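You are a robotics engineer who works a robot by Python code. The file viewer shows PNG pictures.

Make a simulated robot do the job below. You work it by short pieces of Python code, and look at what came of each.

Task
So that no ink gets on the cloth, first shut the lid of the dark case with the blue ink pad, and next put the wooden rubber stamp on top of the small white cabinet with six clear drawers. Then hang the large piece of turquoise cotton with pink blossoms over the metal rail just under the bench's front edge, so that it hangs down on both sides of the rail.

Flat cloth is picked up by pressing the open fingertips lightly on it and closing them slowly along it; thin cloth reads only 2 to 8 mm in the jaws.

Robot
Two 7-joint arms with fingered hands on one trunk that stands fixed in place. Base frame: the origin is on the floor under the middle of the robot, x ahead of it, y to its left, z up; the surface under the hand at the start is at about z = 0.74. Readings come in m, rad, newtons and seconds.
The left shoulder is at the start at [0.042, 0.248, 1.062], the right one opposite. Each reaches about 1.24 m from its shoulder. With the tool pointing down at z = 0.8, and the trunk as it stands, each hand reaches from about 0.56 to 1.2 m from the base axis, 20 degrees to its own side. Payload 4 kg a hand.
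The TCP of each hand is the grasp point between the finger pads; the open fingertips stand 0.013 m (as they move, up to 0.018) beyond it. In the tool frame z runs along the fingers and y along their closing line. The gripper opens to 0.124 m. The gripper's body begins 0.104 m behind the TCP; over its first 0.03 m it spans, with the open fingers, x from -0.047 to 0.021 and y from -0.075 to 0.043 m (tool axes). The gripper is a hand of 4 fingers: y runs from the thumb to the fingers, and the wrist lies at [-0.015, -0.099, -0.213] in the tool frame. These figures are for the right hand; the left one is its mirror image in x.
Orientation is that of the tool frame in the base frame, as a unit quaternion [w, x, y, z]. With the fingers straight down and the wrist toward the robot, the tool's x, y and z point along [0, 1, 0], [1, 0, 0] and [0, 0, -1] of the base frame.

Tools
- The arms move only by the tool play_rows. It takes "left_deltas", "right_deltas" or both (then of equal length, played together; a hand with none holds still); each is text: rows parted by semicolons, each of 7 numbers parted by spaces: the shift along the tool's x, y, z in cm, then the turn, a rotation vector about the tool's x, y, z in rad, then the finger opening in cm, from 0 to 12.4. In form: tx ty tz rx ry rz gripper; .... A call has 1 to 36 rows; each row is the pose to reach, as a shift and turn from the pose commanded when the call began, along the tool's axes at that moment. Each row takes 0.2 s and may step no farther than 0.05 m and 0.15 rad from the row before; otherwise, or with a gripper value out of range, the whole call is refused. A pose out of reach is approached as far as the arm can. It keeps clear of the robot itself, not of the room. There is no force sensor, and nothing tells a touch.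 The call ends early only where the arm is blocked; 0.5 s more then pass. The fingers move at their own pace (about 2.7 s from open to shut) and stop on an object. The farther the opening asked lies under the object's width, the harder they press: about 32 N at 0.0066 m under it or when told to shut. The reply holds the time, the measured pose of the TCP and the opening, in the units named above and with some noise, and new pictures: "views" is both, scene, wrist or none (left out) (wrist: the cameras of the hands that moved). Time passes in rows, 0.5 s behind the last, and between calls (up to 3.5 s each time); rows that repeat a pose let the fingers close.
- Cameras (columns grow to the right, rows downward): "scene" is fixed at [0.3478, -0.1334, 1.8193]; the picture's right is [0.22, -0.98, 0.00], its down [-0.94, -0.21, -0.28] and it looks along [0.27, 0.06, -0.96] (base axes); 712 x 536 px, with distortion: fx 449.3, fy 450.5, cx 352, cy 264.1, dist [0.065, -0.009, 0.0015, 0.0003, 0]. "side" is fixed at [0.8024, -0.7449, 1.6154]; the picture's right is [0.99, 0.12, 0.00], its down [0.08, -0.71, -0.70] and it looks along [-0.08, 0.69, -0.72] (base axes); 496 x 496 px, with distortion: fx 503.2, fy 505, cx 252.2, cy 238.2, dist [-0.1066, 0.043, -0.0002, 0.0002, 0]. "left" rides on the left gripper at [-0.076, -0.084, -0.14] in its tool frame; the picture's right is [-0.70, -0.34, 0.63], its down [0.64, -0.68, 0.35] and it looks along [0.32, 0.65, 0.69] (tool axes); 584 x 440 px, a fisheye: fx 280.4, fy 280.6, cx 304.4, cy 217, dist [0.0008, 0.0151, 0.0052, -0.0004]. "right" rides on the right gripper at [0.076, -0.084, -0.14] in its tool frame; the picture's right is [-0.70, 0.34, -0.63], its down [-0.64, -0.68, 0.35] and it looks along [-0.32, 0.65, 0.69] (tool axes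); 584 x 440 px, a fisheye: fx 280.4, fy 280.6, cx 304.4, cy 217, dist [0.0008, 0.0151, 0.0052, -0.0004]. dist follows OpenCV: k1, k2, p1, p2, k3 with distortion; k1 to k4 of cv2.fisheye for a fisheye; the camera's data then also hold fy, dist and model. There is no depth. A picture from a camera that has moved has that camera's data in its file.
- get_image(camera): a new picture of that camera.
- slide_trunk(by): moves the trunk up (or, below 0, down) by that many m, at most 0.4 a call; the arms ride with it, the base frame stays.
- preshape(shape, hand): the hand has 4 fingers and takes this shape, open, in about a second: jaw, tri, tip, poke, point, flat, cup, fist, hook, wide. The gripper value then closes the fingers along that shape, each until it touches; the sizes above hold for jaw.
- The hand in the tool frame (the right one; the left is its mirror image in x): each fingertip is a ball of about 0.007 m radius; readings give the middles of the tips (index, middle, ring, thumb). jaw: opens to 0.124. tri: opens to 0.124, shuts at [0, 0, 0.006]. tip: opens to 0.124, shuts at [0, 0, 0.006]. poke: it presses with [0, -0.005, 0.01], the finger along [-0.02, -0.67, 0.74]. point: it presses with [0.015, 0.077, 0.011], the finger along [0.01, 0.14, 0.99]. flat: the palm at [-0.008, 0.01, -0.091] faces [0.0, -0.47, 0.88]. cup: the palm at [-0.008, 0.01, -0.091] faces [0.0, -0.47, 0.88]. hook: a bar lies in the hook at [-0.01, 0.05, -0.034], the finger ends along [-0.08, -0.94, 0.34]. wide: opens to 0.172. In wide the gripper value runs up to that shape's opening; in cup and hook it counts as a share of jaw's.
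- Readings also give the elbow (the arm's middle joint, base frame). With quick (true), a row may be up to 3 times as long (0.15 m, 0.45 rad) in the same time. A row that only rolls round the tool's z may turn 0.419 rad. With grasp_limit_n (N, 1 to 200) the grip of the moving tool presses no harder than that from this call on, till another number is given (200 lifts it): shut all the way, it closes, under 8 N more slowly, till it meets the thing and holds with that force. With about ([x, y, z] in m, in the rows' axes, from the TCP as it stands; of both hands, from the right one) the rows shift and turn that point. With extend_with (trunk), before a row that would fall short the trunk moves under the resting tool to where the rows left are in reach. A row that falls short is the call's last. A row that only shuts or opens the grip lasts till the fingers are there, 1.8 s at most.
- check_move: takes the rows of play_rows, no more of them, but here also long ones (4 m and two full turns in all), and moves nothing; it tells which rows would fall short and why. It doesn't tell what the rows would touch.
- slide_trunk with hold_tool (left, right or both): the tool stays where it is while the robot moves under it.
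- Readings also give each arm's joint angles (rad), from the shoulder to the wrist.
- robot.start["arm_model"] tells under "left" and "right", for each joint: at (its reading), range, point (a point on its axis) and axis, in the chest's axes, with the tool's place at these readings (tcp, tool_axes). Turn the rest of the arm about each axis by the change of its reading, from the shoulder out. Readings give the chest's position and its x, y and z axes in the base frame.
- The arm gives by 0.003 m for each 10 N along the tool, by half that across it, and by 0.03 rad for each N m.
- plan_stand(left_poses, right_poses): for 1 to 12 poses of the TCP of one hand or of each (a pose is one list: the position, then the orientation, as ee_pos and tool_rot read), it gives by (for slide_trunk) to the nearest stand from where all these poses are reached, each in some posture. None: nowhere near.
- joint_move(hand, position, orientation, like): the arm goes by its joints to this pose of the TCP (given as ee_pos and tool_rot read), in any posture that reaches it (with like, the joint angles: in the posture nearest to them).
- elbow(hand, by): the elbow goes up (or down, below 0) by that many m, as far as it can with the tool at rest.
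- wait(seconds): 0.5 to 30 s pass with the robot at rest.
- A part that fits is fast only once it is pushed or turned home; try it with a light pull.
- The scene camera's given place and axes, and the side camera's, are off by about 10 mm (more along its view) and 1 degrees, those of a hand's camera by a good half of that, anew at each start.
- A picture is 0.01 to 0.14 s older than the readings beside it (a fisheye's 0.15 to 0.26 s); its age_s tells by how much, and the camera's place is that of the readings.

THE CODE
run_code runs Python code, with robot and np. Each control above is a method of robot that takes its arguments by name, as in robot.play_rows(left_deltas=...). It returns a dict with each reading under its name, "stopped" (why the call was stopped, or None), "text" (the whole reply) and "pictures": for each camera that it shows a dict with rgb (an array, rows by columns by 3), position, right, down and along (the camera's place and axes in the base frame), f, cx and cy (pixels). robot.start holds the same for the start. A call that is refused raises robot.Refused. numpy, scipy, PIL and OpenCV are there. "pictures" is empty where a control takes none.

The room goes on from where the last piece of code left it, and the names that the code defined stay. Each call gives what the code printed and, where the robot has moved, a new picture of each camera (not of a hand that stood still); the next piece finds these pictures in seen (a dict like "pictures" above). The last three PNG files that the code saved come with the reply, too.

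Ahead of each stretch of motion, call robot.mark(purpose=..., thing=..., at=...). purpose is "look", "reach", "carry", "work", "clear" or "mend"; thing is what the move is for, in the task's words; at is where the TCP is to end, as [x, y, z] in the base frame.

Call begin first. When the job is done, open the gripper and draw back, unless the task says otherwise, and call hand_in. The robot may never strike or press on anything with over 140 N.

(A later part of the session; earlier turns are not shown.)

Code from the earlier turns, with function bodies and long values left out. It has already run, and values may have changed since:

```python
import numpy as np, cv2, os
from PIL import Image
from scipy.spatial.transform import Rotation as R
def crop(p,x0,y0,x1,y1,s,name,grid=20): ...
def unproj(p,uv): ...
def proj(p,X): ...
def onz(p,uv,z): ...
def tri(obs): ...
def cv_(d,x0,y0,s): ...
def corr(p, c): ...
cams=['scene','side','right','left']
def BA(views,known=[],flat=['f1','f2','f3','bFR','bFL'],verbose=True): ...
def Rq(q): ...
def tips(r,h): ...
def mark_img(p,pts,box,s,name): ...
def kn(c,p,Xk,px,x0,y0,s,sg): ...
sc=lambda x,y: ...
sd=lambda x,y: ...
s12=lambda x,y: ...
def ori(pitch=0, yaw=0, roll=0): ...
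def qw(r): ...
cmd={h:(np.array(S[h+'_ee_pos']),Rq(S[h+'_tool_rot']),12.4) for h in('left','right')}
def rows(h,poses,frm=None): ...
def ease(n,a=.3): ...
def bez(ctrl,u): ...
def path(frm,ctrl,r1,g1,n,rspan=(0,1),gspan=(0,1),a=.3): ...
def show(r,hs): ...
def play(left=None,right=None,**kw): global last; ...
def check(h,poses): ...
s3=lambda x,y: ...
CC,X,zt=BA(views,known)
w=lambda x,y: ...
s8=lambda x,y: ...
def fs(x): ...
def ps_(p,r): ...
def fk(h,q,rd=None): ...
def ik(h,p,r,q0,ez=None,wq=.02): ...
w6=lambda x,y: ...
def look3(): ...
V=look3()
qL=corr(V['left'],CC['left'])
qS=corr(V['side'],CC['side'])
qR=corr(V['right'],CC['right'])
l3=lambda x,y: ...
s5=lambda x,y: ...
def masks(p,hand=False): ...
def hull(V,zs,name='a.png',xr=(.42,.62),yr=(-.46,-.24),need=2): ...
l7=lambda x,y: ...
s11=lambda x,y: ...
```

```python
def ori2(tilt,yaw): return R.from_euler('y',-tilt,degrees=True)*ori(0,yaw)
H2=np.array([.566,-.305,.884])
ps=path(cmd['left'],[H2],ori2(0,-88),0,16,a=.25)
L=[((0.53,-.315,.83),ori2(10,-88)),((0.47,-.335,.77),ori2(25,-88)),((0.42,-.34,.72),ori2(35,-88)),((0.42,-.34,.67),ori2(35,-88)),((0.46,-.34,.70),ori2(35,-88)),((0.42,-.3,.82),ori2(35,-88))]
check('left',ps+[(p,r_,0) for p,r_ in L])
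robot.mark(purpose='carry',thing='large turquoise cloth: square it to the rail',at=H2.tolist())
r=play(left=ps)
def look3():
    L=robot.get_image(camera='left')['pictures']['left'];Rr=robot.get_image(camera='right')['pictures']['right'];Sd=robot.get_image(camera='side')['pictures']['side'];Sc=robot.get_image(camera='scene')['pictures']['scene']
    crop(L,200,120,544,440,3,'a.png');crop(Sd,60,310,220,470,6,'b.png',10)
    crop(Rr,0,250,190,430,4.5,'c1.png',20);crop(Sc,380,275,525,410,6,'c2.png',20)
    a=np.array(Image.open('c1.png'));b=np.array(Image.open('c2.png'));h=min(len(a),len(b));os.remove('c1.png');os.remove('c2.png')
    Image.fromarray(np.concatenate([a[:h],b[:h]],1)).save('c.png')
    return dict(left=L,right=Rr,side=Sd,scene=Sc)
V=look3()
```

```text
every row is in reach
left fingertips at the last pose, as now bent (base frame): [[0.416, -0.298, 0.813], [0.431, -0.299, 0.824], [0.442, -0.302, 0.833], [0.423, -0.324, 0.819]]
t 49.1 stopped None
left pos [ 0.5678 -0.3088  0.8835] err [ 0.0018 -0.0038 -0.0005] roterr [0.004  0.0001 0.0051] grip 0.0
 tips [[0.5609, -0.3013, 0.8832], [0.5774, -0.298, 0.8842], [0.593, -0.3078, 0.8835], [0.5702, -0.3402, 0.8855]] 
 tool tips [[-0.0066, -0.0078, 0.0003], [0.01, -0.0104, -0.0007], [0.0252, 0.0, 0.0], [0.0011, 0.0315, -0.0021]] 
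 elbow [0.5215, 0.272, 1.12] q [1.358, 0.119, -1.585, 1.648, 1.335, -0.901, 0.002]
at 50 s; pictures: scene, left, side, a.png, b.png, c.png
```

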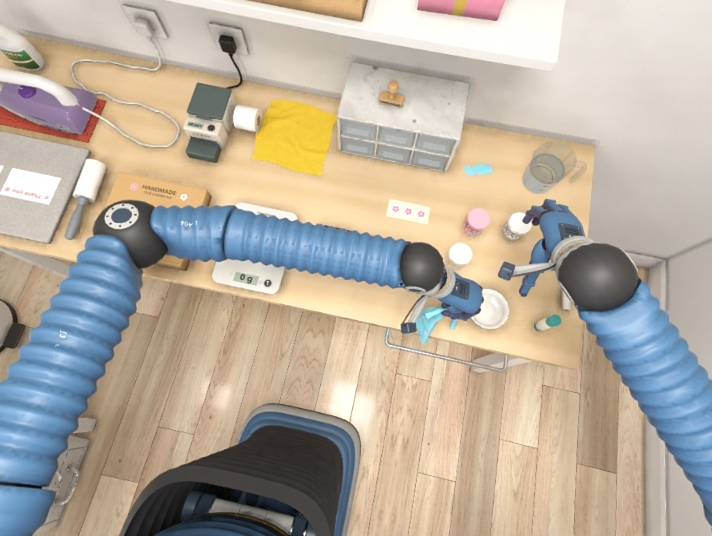

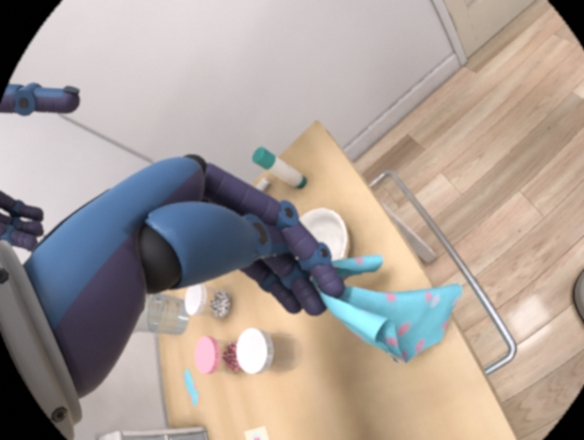

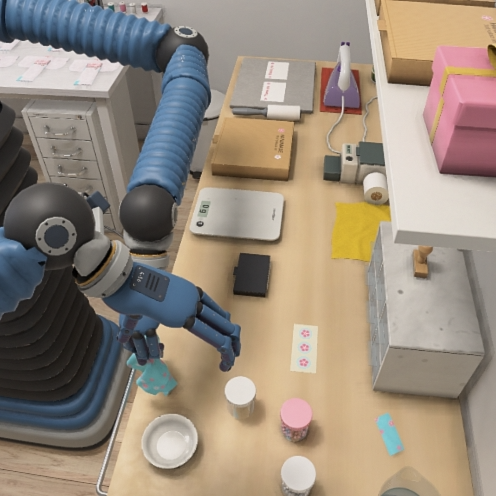

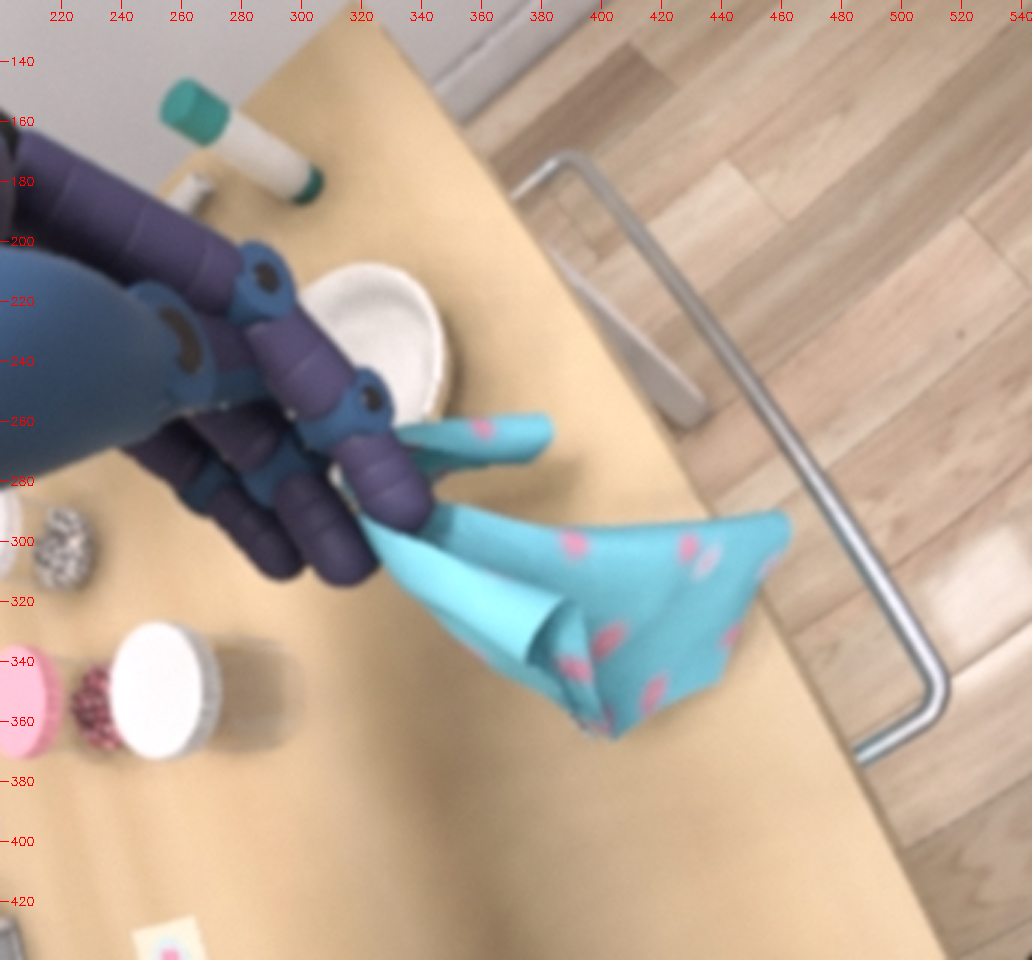

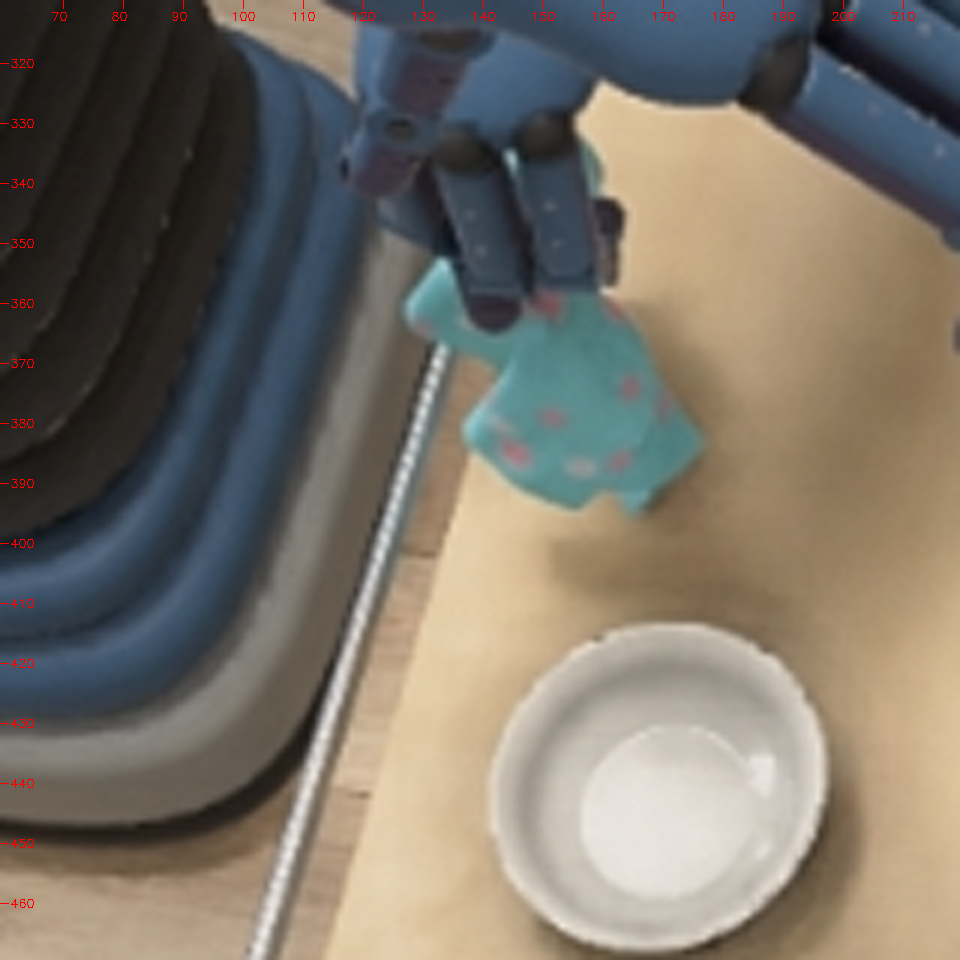

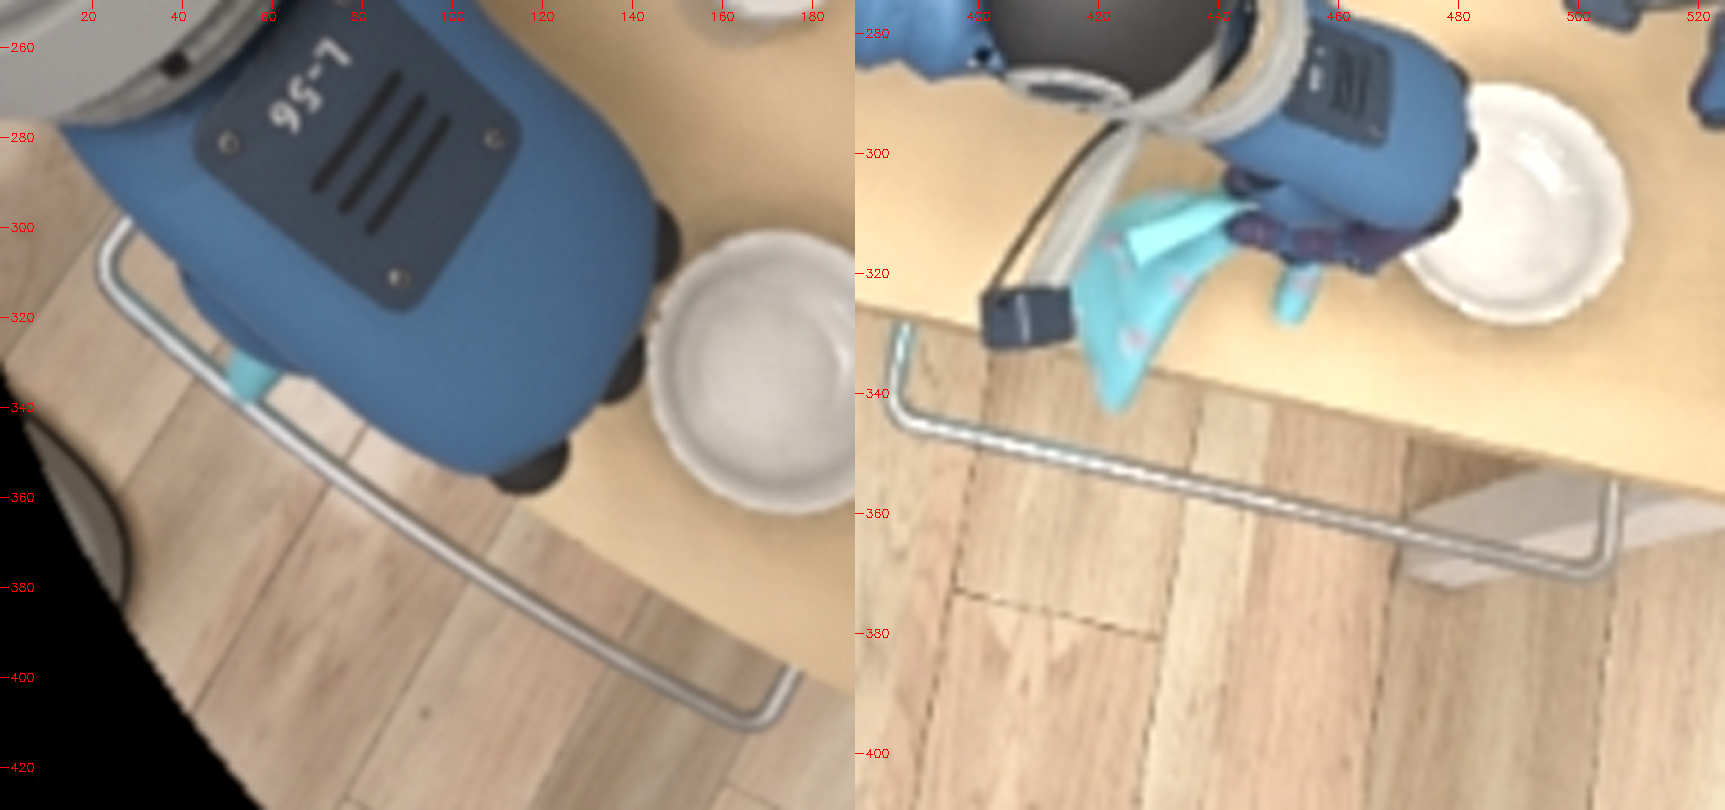

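```python
def QV(V): return {c:corr(V[c],CC[c]) for c in V}
qq=QV(V)
fL=lambda x,y:(200+x/3-.5,120+y/3-.5);fS=lambda x,y:(60+x/6-.5,310+y/6-.5);fR=lambda x,y:(x/4.5-.5,250+y/4.5-.5);fC=lambda x,y:(380+(x-855)/6-.5,275+y/6-.5)
def T_(l=None,s=None,r=None,c=None):
    o=[(qq[k],f(*v)) for k,f,v in(('left',fL,l),('side',fS,s),('right',fR,r),('scene',fC,c)) if v]
    X_,e=tri(o);return X_,[x.tolist() for x in e]
print('B',T_(l=(790,525),s=(408,315),r=(250,400),c=(1115,411)))
print('R wing',T_(l=(552,428),s=(465,437),c=(1290,322)))
print('L wing',T_(l=(562,600),c=(1138,267)),T_(l=(527,662),c=(1127,235)))
print('L low',T_(l=(615,738),c=(1110,215)))
print('L corner',T_(l=(722,680),c=(1078,320)))
print('pink pair',T_(l=(689,548),c=(1138,337)))
print('side pts on z',[onz(qq['side'],[fS(705,440),fS(638,515)],z) for z in(.745,.77,.79)])
hull(V,np.arange(.745,.866,.015)[:8],xr=(.46,.66),yr=(-.42,-.20))
crop(V['left'],270,230,470,380,6,'b.png',10)
```

```text
B (array([ 0.5071, -0.2794,  0.7618]), [[-1.8, -2.4], [0.5, 0.2], [-0.7, 0.6], [-1.0, -0.3]])
R wing (array([ 0.5477, -0.3354,  0.7968]), [[-1.7, -0.9], [0.5, 0.1], [-0.7, 0.6]])
L wing (array([ 0.5391, -0.2666,  0.881 ]), [[-0.4, 1.9], [0.3, 0.4]]) (array([ 0.5506, -0.261 ,  0.8782]), [[0.1, 1.0], [0.2, 0.1]])
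L low (array([ 0.5665, -0.2527,  0.8202]), [[-8.2, -6.8], [-3.5, 0.6]])
L corner (array([ 0.4934, -0.2344,  1.0047]), [[-8.1, -0.5], [-0.2, 0.1]])
pink pair (array([ 0.5305, -0.2812,  0.7968]), [[-0.4, 0.3], [-0.0, 0.2]])
side pts on z [array([[ 0.6063, -0.3004,  0.745 ],
       [ 0.5913, -0.3283,  0.745 ]]), array([[ 0.6119, -0.3129,  0.77  ],
       [ 0.5973, -0.3401,  0.77  ]]), array([[ 0.6164, -0.323 ,  0.79  ],
       [ 0.6022, -0.3495,  0.79  ]])]
at 50 s; pictures: a.png, b.png
```

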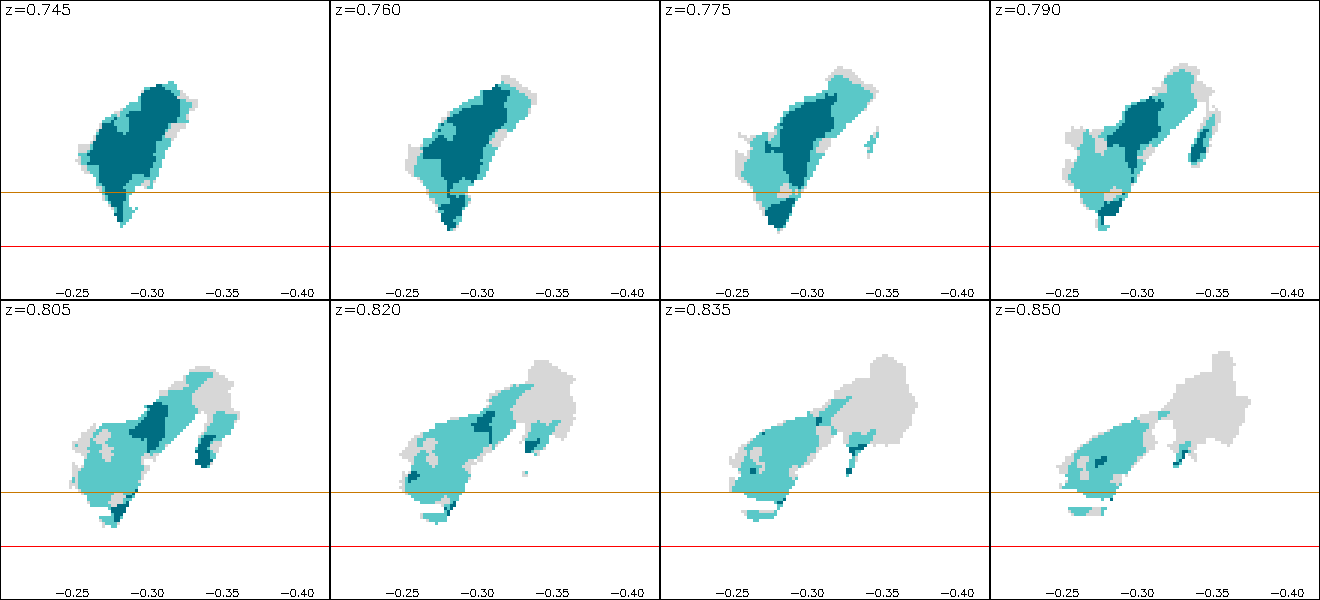

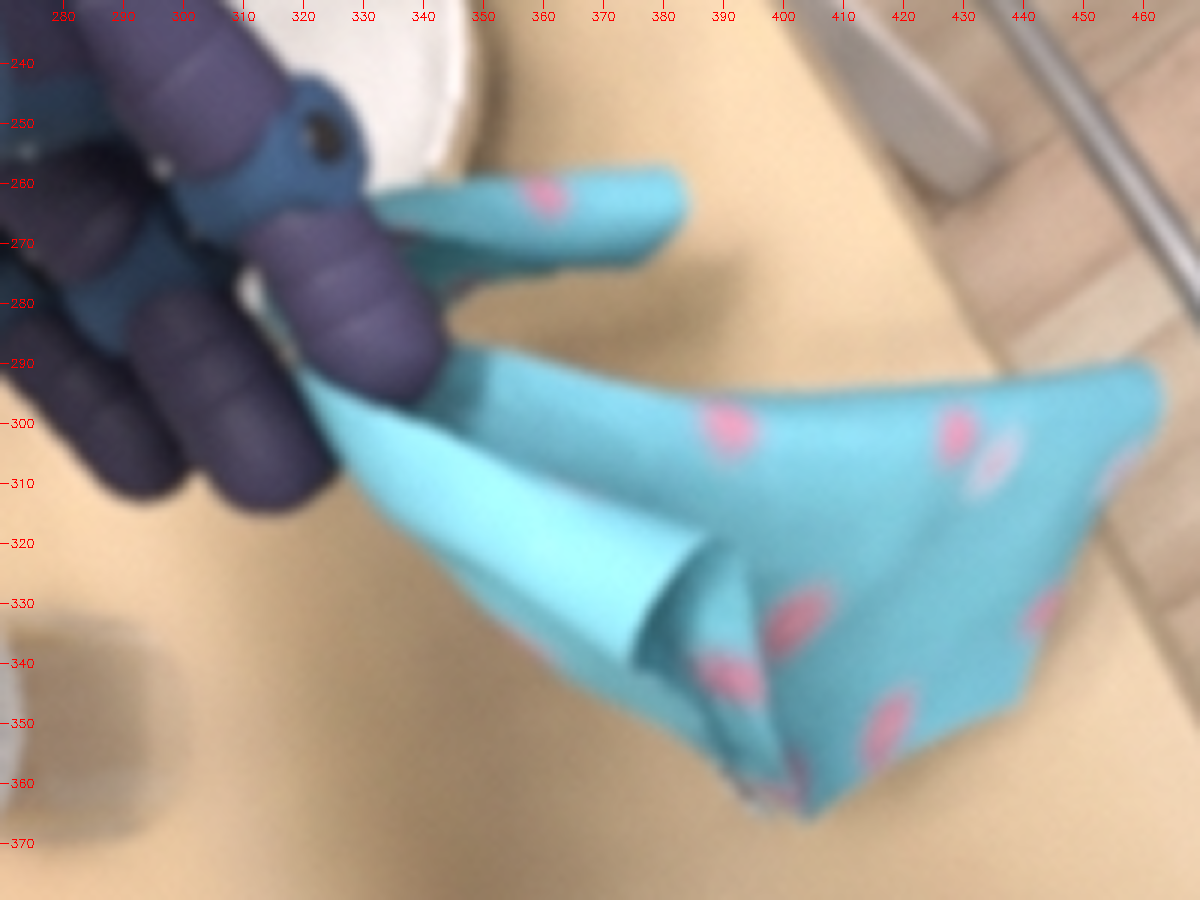

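```python
r=robot.wait(seconds=1.5);last=r;show(r,['left'])
V2={c:robot.get_image(camera=c)['pictures'][c] for c in cams}
crop(V2['left'],270,230,470,380,6,'a.png',10)
crop(V2['side'],110,315,190,405,12,'b.png',10)
crop(V2['scene'],395,280,490,350,11,'c.png',10)
print([int((masks(V[c])[0]!=masks(V2[c])[0]).sum()) for c in cams])
```

```text
t 53.4 stopped None
left pos [ 0.5677 -0.3089  0.8834] err [ 0.0017 -0.0039 -0.0006] roterr [0.004  0.0001 0.0051] grip 0.0
 tips [[0.5608, -0.3014, 0.8831], [0.5773, -0.2981, 0.8841], [0.5929, -0.3079, 0.8834], [0.5701, -0.3403, 0.8854]] 
 tool tips [[-0.0066, -0.0078, 0.0003], [0.01, -0.0104, -0.0007], [0.0252, 0.0, 0.0], [0.0011, 0.0315, -0.0021]] 
 elbow [0.5215, 0.272, 1.12] q [1.358, 0.119, -1.585, 1.648, 1.333, -0.901, 0.003]
[59, 65, 12, 475]
at 54 s; pictures: scene, side, a.png, b.png, c.png
```

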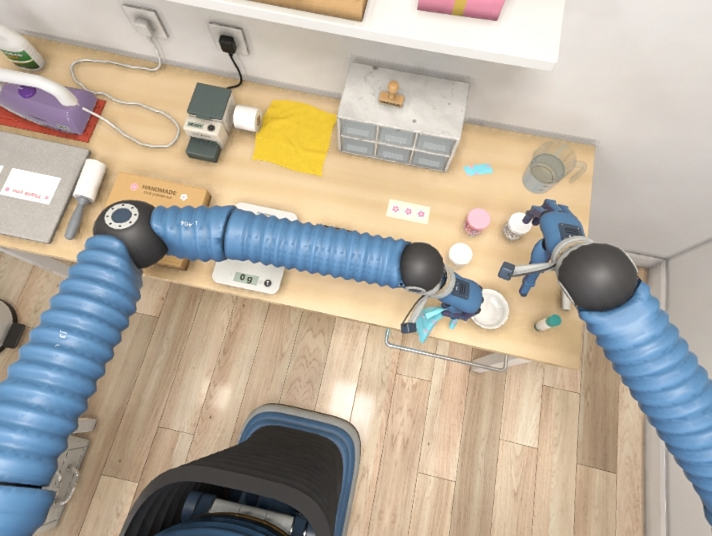

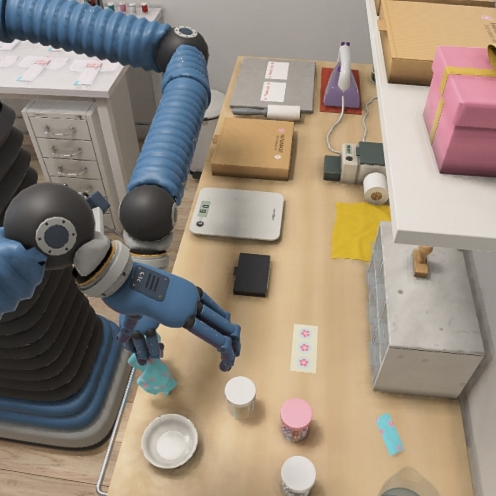

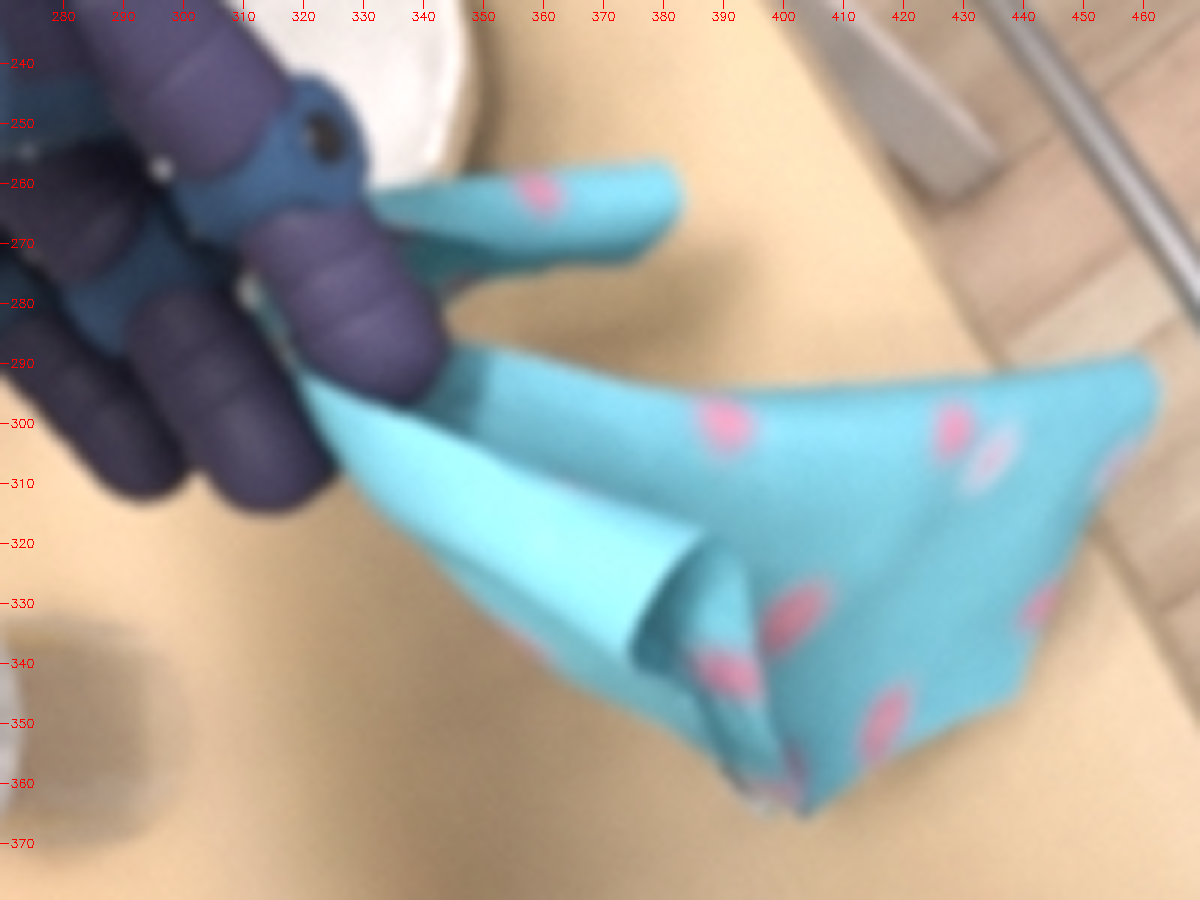

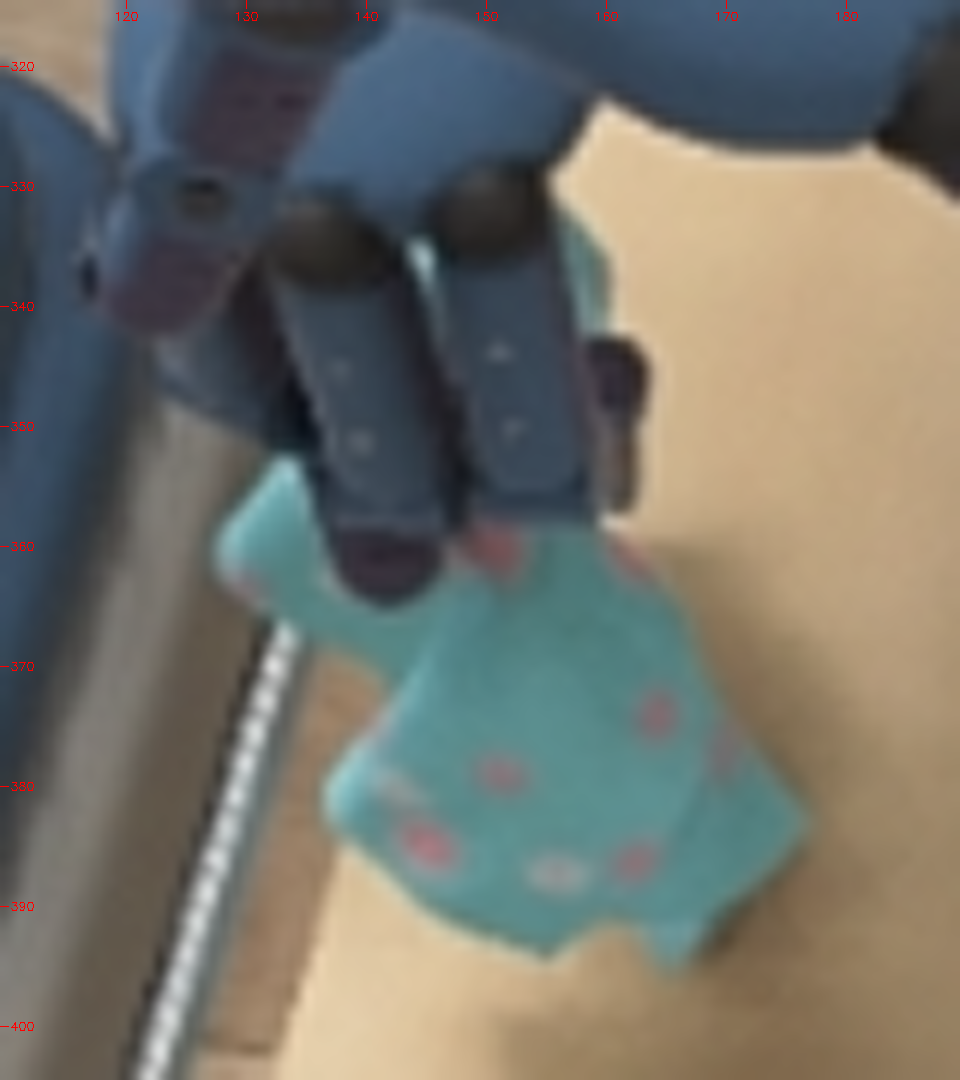

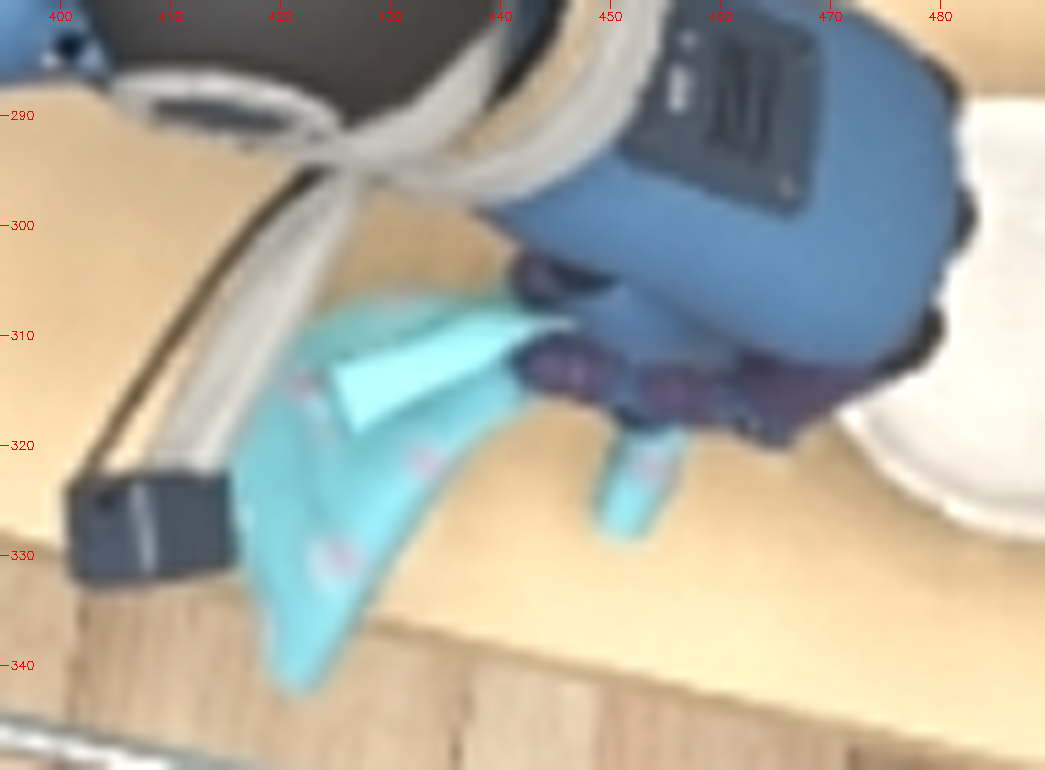

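```python
H3=np.array([.506,-.312,.899])
ps=path(cmd['left'],[(0.56,-.305,.903),H3],ori2(0,-148),0,14,rspan=(.1,1),a=.3)
L=[((0.50,-.33,.84),ori2(0,-148)),((0.515,-.34,.78),ori2(0,-148)),((0.47,-.34,.75),ori2(15,-148)),((0.44,-.34,.70),ori2(25,-148)),((0.42,-.34,.67),ori2(35,-148)),((0.40,-.3,.80),ori2(25,-148))]
check('left',ps+[(p,r_,0) for p,r_ in L])
camR=np.array(last['right_ee_pos'])+Rq(last['right_tool_rot']).apply([.076,-.084,-.14])
print('wrist to right camera',min(np.linalg.norm(p+r_.apply([.015,-.099,-.213])-camR) for p,r_,_ in ps))
q=np.array(last['left_joint angles'])
for p,r_ in [ps[-1][:2]]+L:
    q,e,el=ik('left',np.array(p),r_,q);print('  ',q.round(2),round(e,4),el.round(2))
```

```text
every row is in reach
left fingertips at the last pose, as now bent (base frame): [[0.404, -0.294, 0.8], [0.413, -0.306, 0.805], [0.413, -0.324, 0.804], [0.377, -0.32, 0.789]]
wrist to right camera 0.1021257965142405
   [ 1.25 -0.02 -1.43  1.47  1.8  -1.4  -1.15] 0.0 [0.51 0.2  1.07]
   [ 1.2  -0.05 -1.47  1.41  1.76 -1.36 -1.2 ] 0.0 [0.49 0.18 1.05]
   [ 1.15 -0.09 -1.51  1.29  1.74 -1.34 -1.29] 0.0 [0.48 0.16 1.02]
   [ 1.15 -0.06 -1.62  1.51  1.44 -1.2  -1.1 ] 0.0 [0.48 0.18 1.02]
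   [ 1.11 -0.07 -1.73  1.59  1.18 -1.13 -0.96] 0.0 [0.47 0.18 1.  ]
   [ 1.08 -0.09 -1.81  1.64  0.92 -1.13 -0.82] 0.0 [0.46 0.17 0.98]
   [ 1.18  0.01 -1.65  1.84  1.19 -1.25 -0.82] 0.0 [0.49 0.21 1.03]
at 56 s; pictures: scene, side
```

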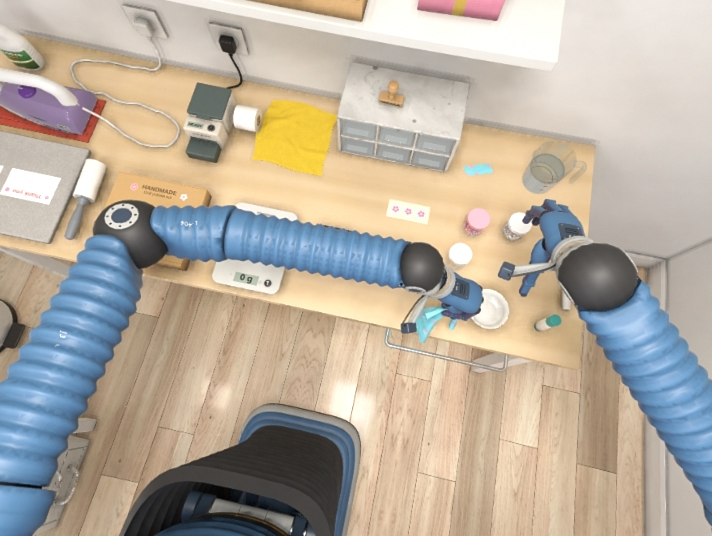

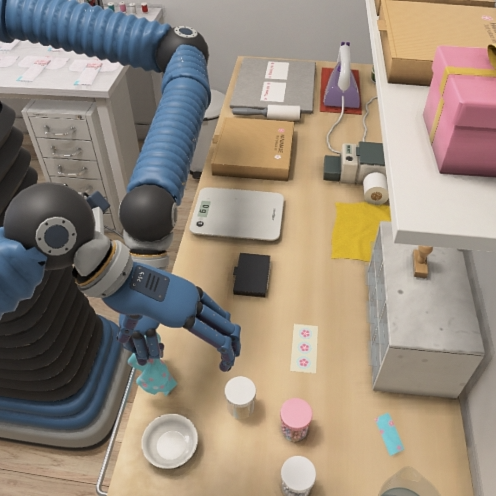

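```python
H3=np.array([.508,-.312,.893])
ps=path(cmd['left'],[(0.56,-.303,.901),H3],ori2(0,-148),0,14,rspan=(.05,1),a=.3)
robot.mark(purpose='carry',thing='large turquoise cloth over the gap behind the metal rail',at=H3.tolist())
r=play(left=ps)
V=look3();qq=QV(V)
```

```text
t 59.2 stopped None
left pos [ 0.5095 -0.3162  0.8917] err [ 0.0015 -0.0042 -0.0013] roterr [-0.0008  0.0027  0.    ] grip 0.0
 tips [[0.5052, -0.3094, 0.8876], [0.5243, -0.3185, 0.8939], [0.5187, -0.3398, 0.8917], [0.4895, -0.3295, 0.892]] 
 tool tips [[-0.008, 0.0, 0.0041], [0.0098, -0.0113, -0.0022], [0.0249, 0.0047, 0.0], [0.0007, 0.024, -0.0002]] 
 elbow [0.5149, 0.2034, 1.1044] q [1.312, -0.016, -1.504, 1.471, 1.876, -1.332, -1.173]
at 60 s; pictures: scene, left, side, a.png, b.png, c.png
```

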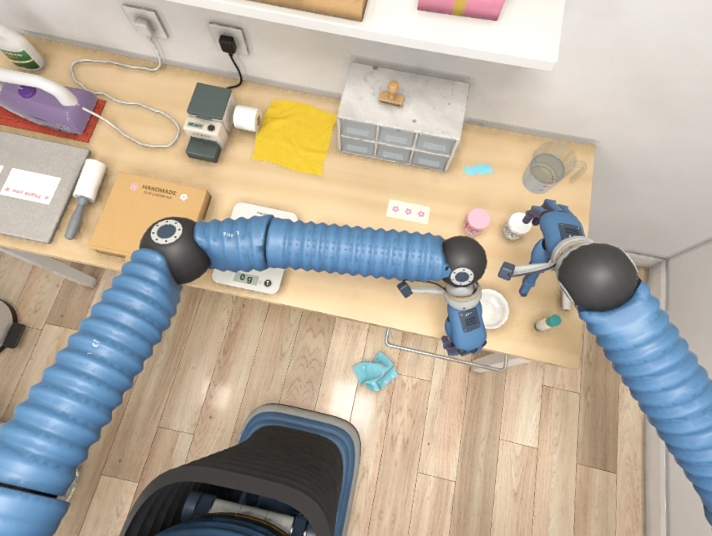

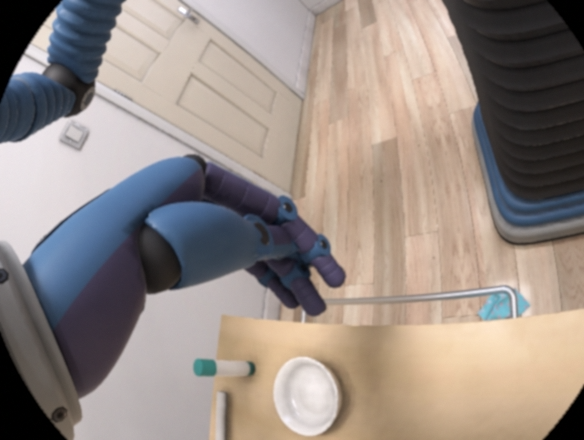

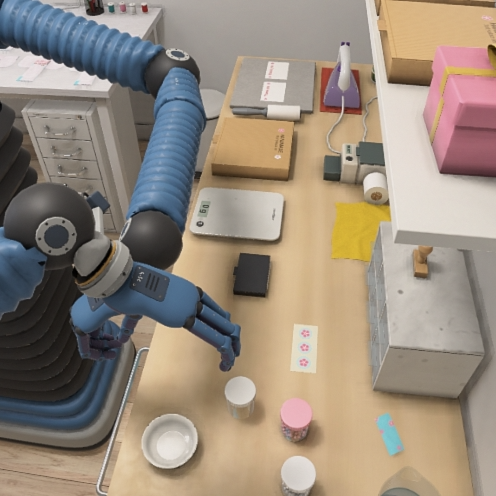

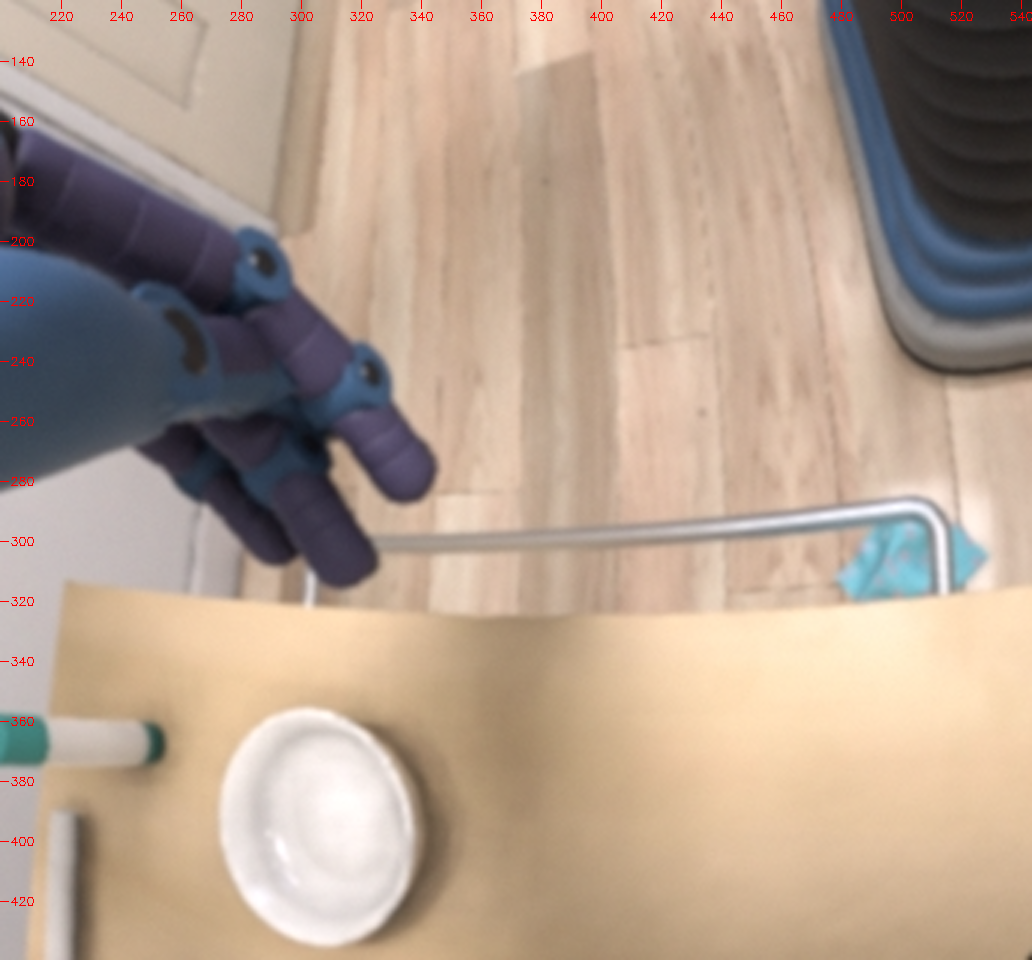

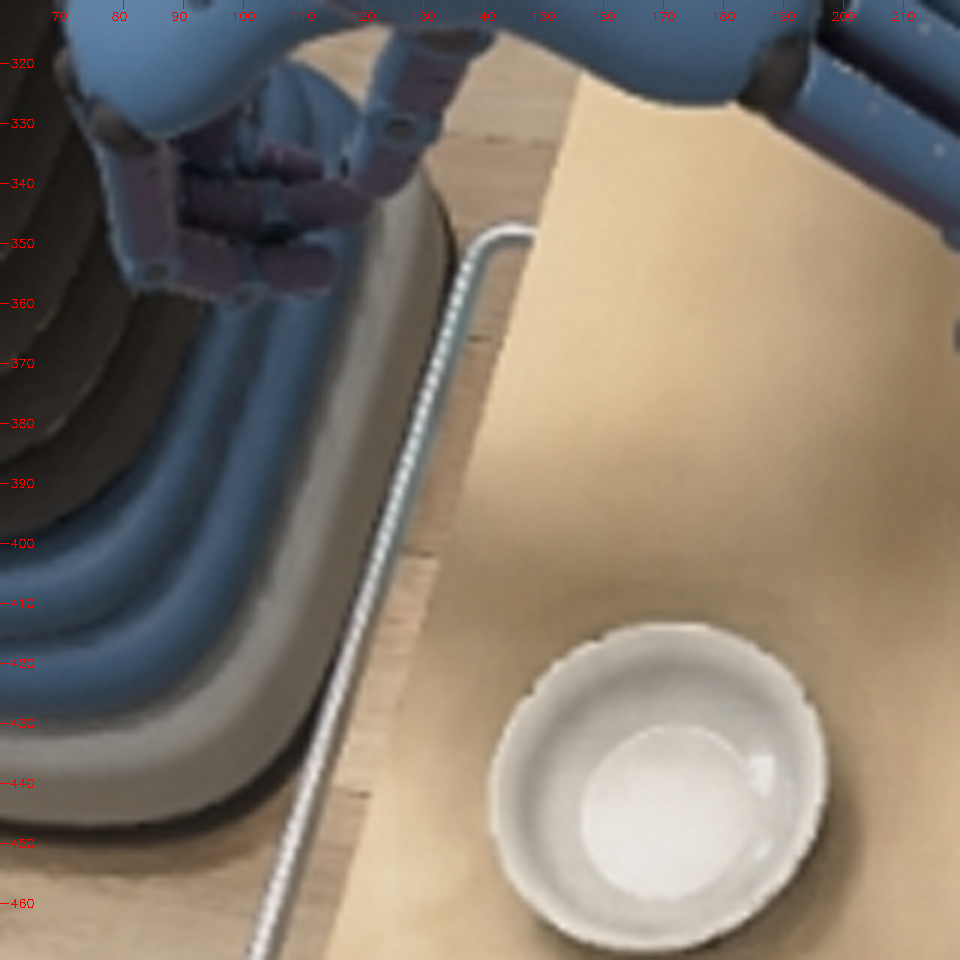

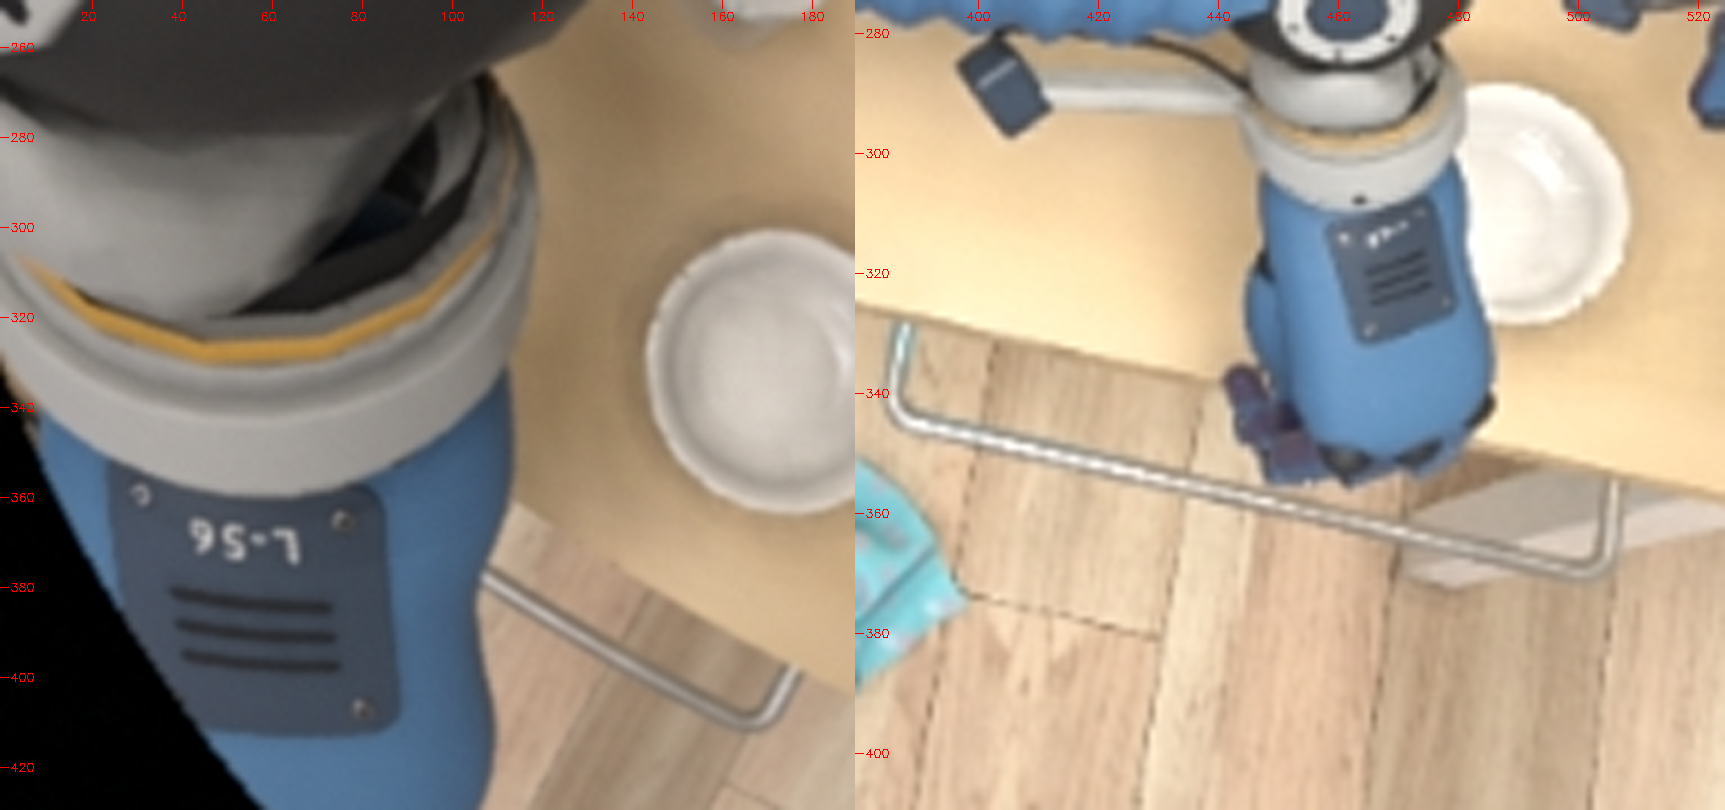

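```python
print(last['text'])
Sc=V['scene'];qc=qq['scene']
crop(Sc,340,335,415,405,13,'a.png',10)
crop(Sc,100,300,520,536,3,'b.png',20)
print('cloth',onz(qc,[(353,369),(381,352),(398,375),(377,392),(375,372)],0.003))
print('base',onz(qc,[(262,404),(342,418),(360,438),(356,480),(345,535)],0.06))
print('trunk',tri([(qc,(330,455)),(qq['side'],(100,370))]))
print('side base',onz(qq['side'],[(135,350),(120,410),(100,440),(60,446),(0,437)],0.03))
print(tri([(qc,(353,369)),(qq['left'],(528,304))]),tri([(qc,(398,375)),(qq['left'],(479,313))]))
print('leg',onz(qc,[(472,371),(470,363)],0))
```

```text
time_s: 59.2
left_ee_pos: [0.5095, -0.3162, 0.8917]
left_tool_rot: [0.001, 0.875, -0.485, -0.001]
left_grip_width: 0.0
left_shape: jaw
left_fingertips: [[-0.008, 0.0, 0.0041], [0.0098, -0.0113, -0.0022], [0.0249, 0.0047, 0.0], [0.0007, 0.024, -0.0002]]
left_joint angles: [1.312, -0.016, -1.504, 1.471, 1.876, -1.332, -1.173]
left_elbow: [0.5149, 0.2034, 1.1044]
right_ee_pos: [0.6574, -0.4015, 1.0551]
right_tool_rot: [-0.001, 0.707, 0.707, 0.001]
right_grip_width: 0.1238
right_shape: jaw
right_fingertips: [[0.0081, 0.069, 0.0051], [-0.0092, 0.0689, 0.0047], [-0.0254, 0.0706, 0.0], [0.0006, -0.0695, 0.0009]]
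right_joint angles: [1.068, 1.208, -0.885, 2.093, -2.098, 1.372, -2.34]
right_elbow: [0.2059, -0.724, 1.1591]
left joints allow a turn about the tool's z of: [0.698, -3.84]
trunk travel left (down, up): [-0.395, 0.083]
chest position: [-0.0209, -0.005, 1.2388]
chest axes: [[0.9998, 0.0001, -0.0218], [0.0, 1.0, 0.0047], [0.0218, -0.0047, 0.9998]]
cloth [[ 0.4644 -0.1285  0.003 ]
 [ 0.553  -0.2236  0.003 ]
 [ 0.4809 -0.3062  0.003 ]
 [ 0.4005 -0.2383  0.003 ]
 [ 0.4722 -0.2157  0.003 ]]
base [[ 0.2651  0.1752  0.06  ]
 [ 0.281  -0.1269  0.06  ]
 [ 0.2291 -0.2063  0.06  ]
 [ 0.093  -0.2211  0.06  ]
 [-0.0771 -0.2198  0.06  ]]
trunk (array([ 0.2221, -0.0891,  0.2921]), [array([ -5. , -17.8]), array([-18.1,   5.5])])
side base [[ 0.2653  0.1663  0.03  ]
 [ 0.2787 -0.0651  0.03  ]
 [ 0.2444 -0.1739  0.03  ]
 [ 0.1226 -0.2124  0.03  ]
 [-0.0848 -0.2151  0.03  ]]
(array([ 0.4678, -0.127 , -0.0362]), [array([-0.3, -0.2]), array([-0.3, -0.2])]) (array([ 0.4822, -0.305 , -0.013 ]), [array([-0.7, -0.2]), array([-0.7,  0. ])])
leg [[ 0.561  -0.5876  0.    ]
 [ 0.5896 -0.5759  0.    ]]
at 60 s; pictures: a.png, b.png
```

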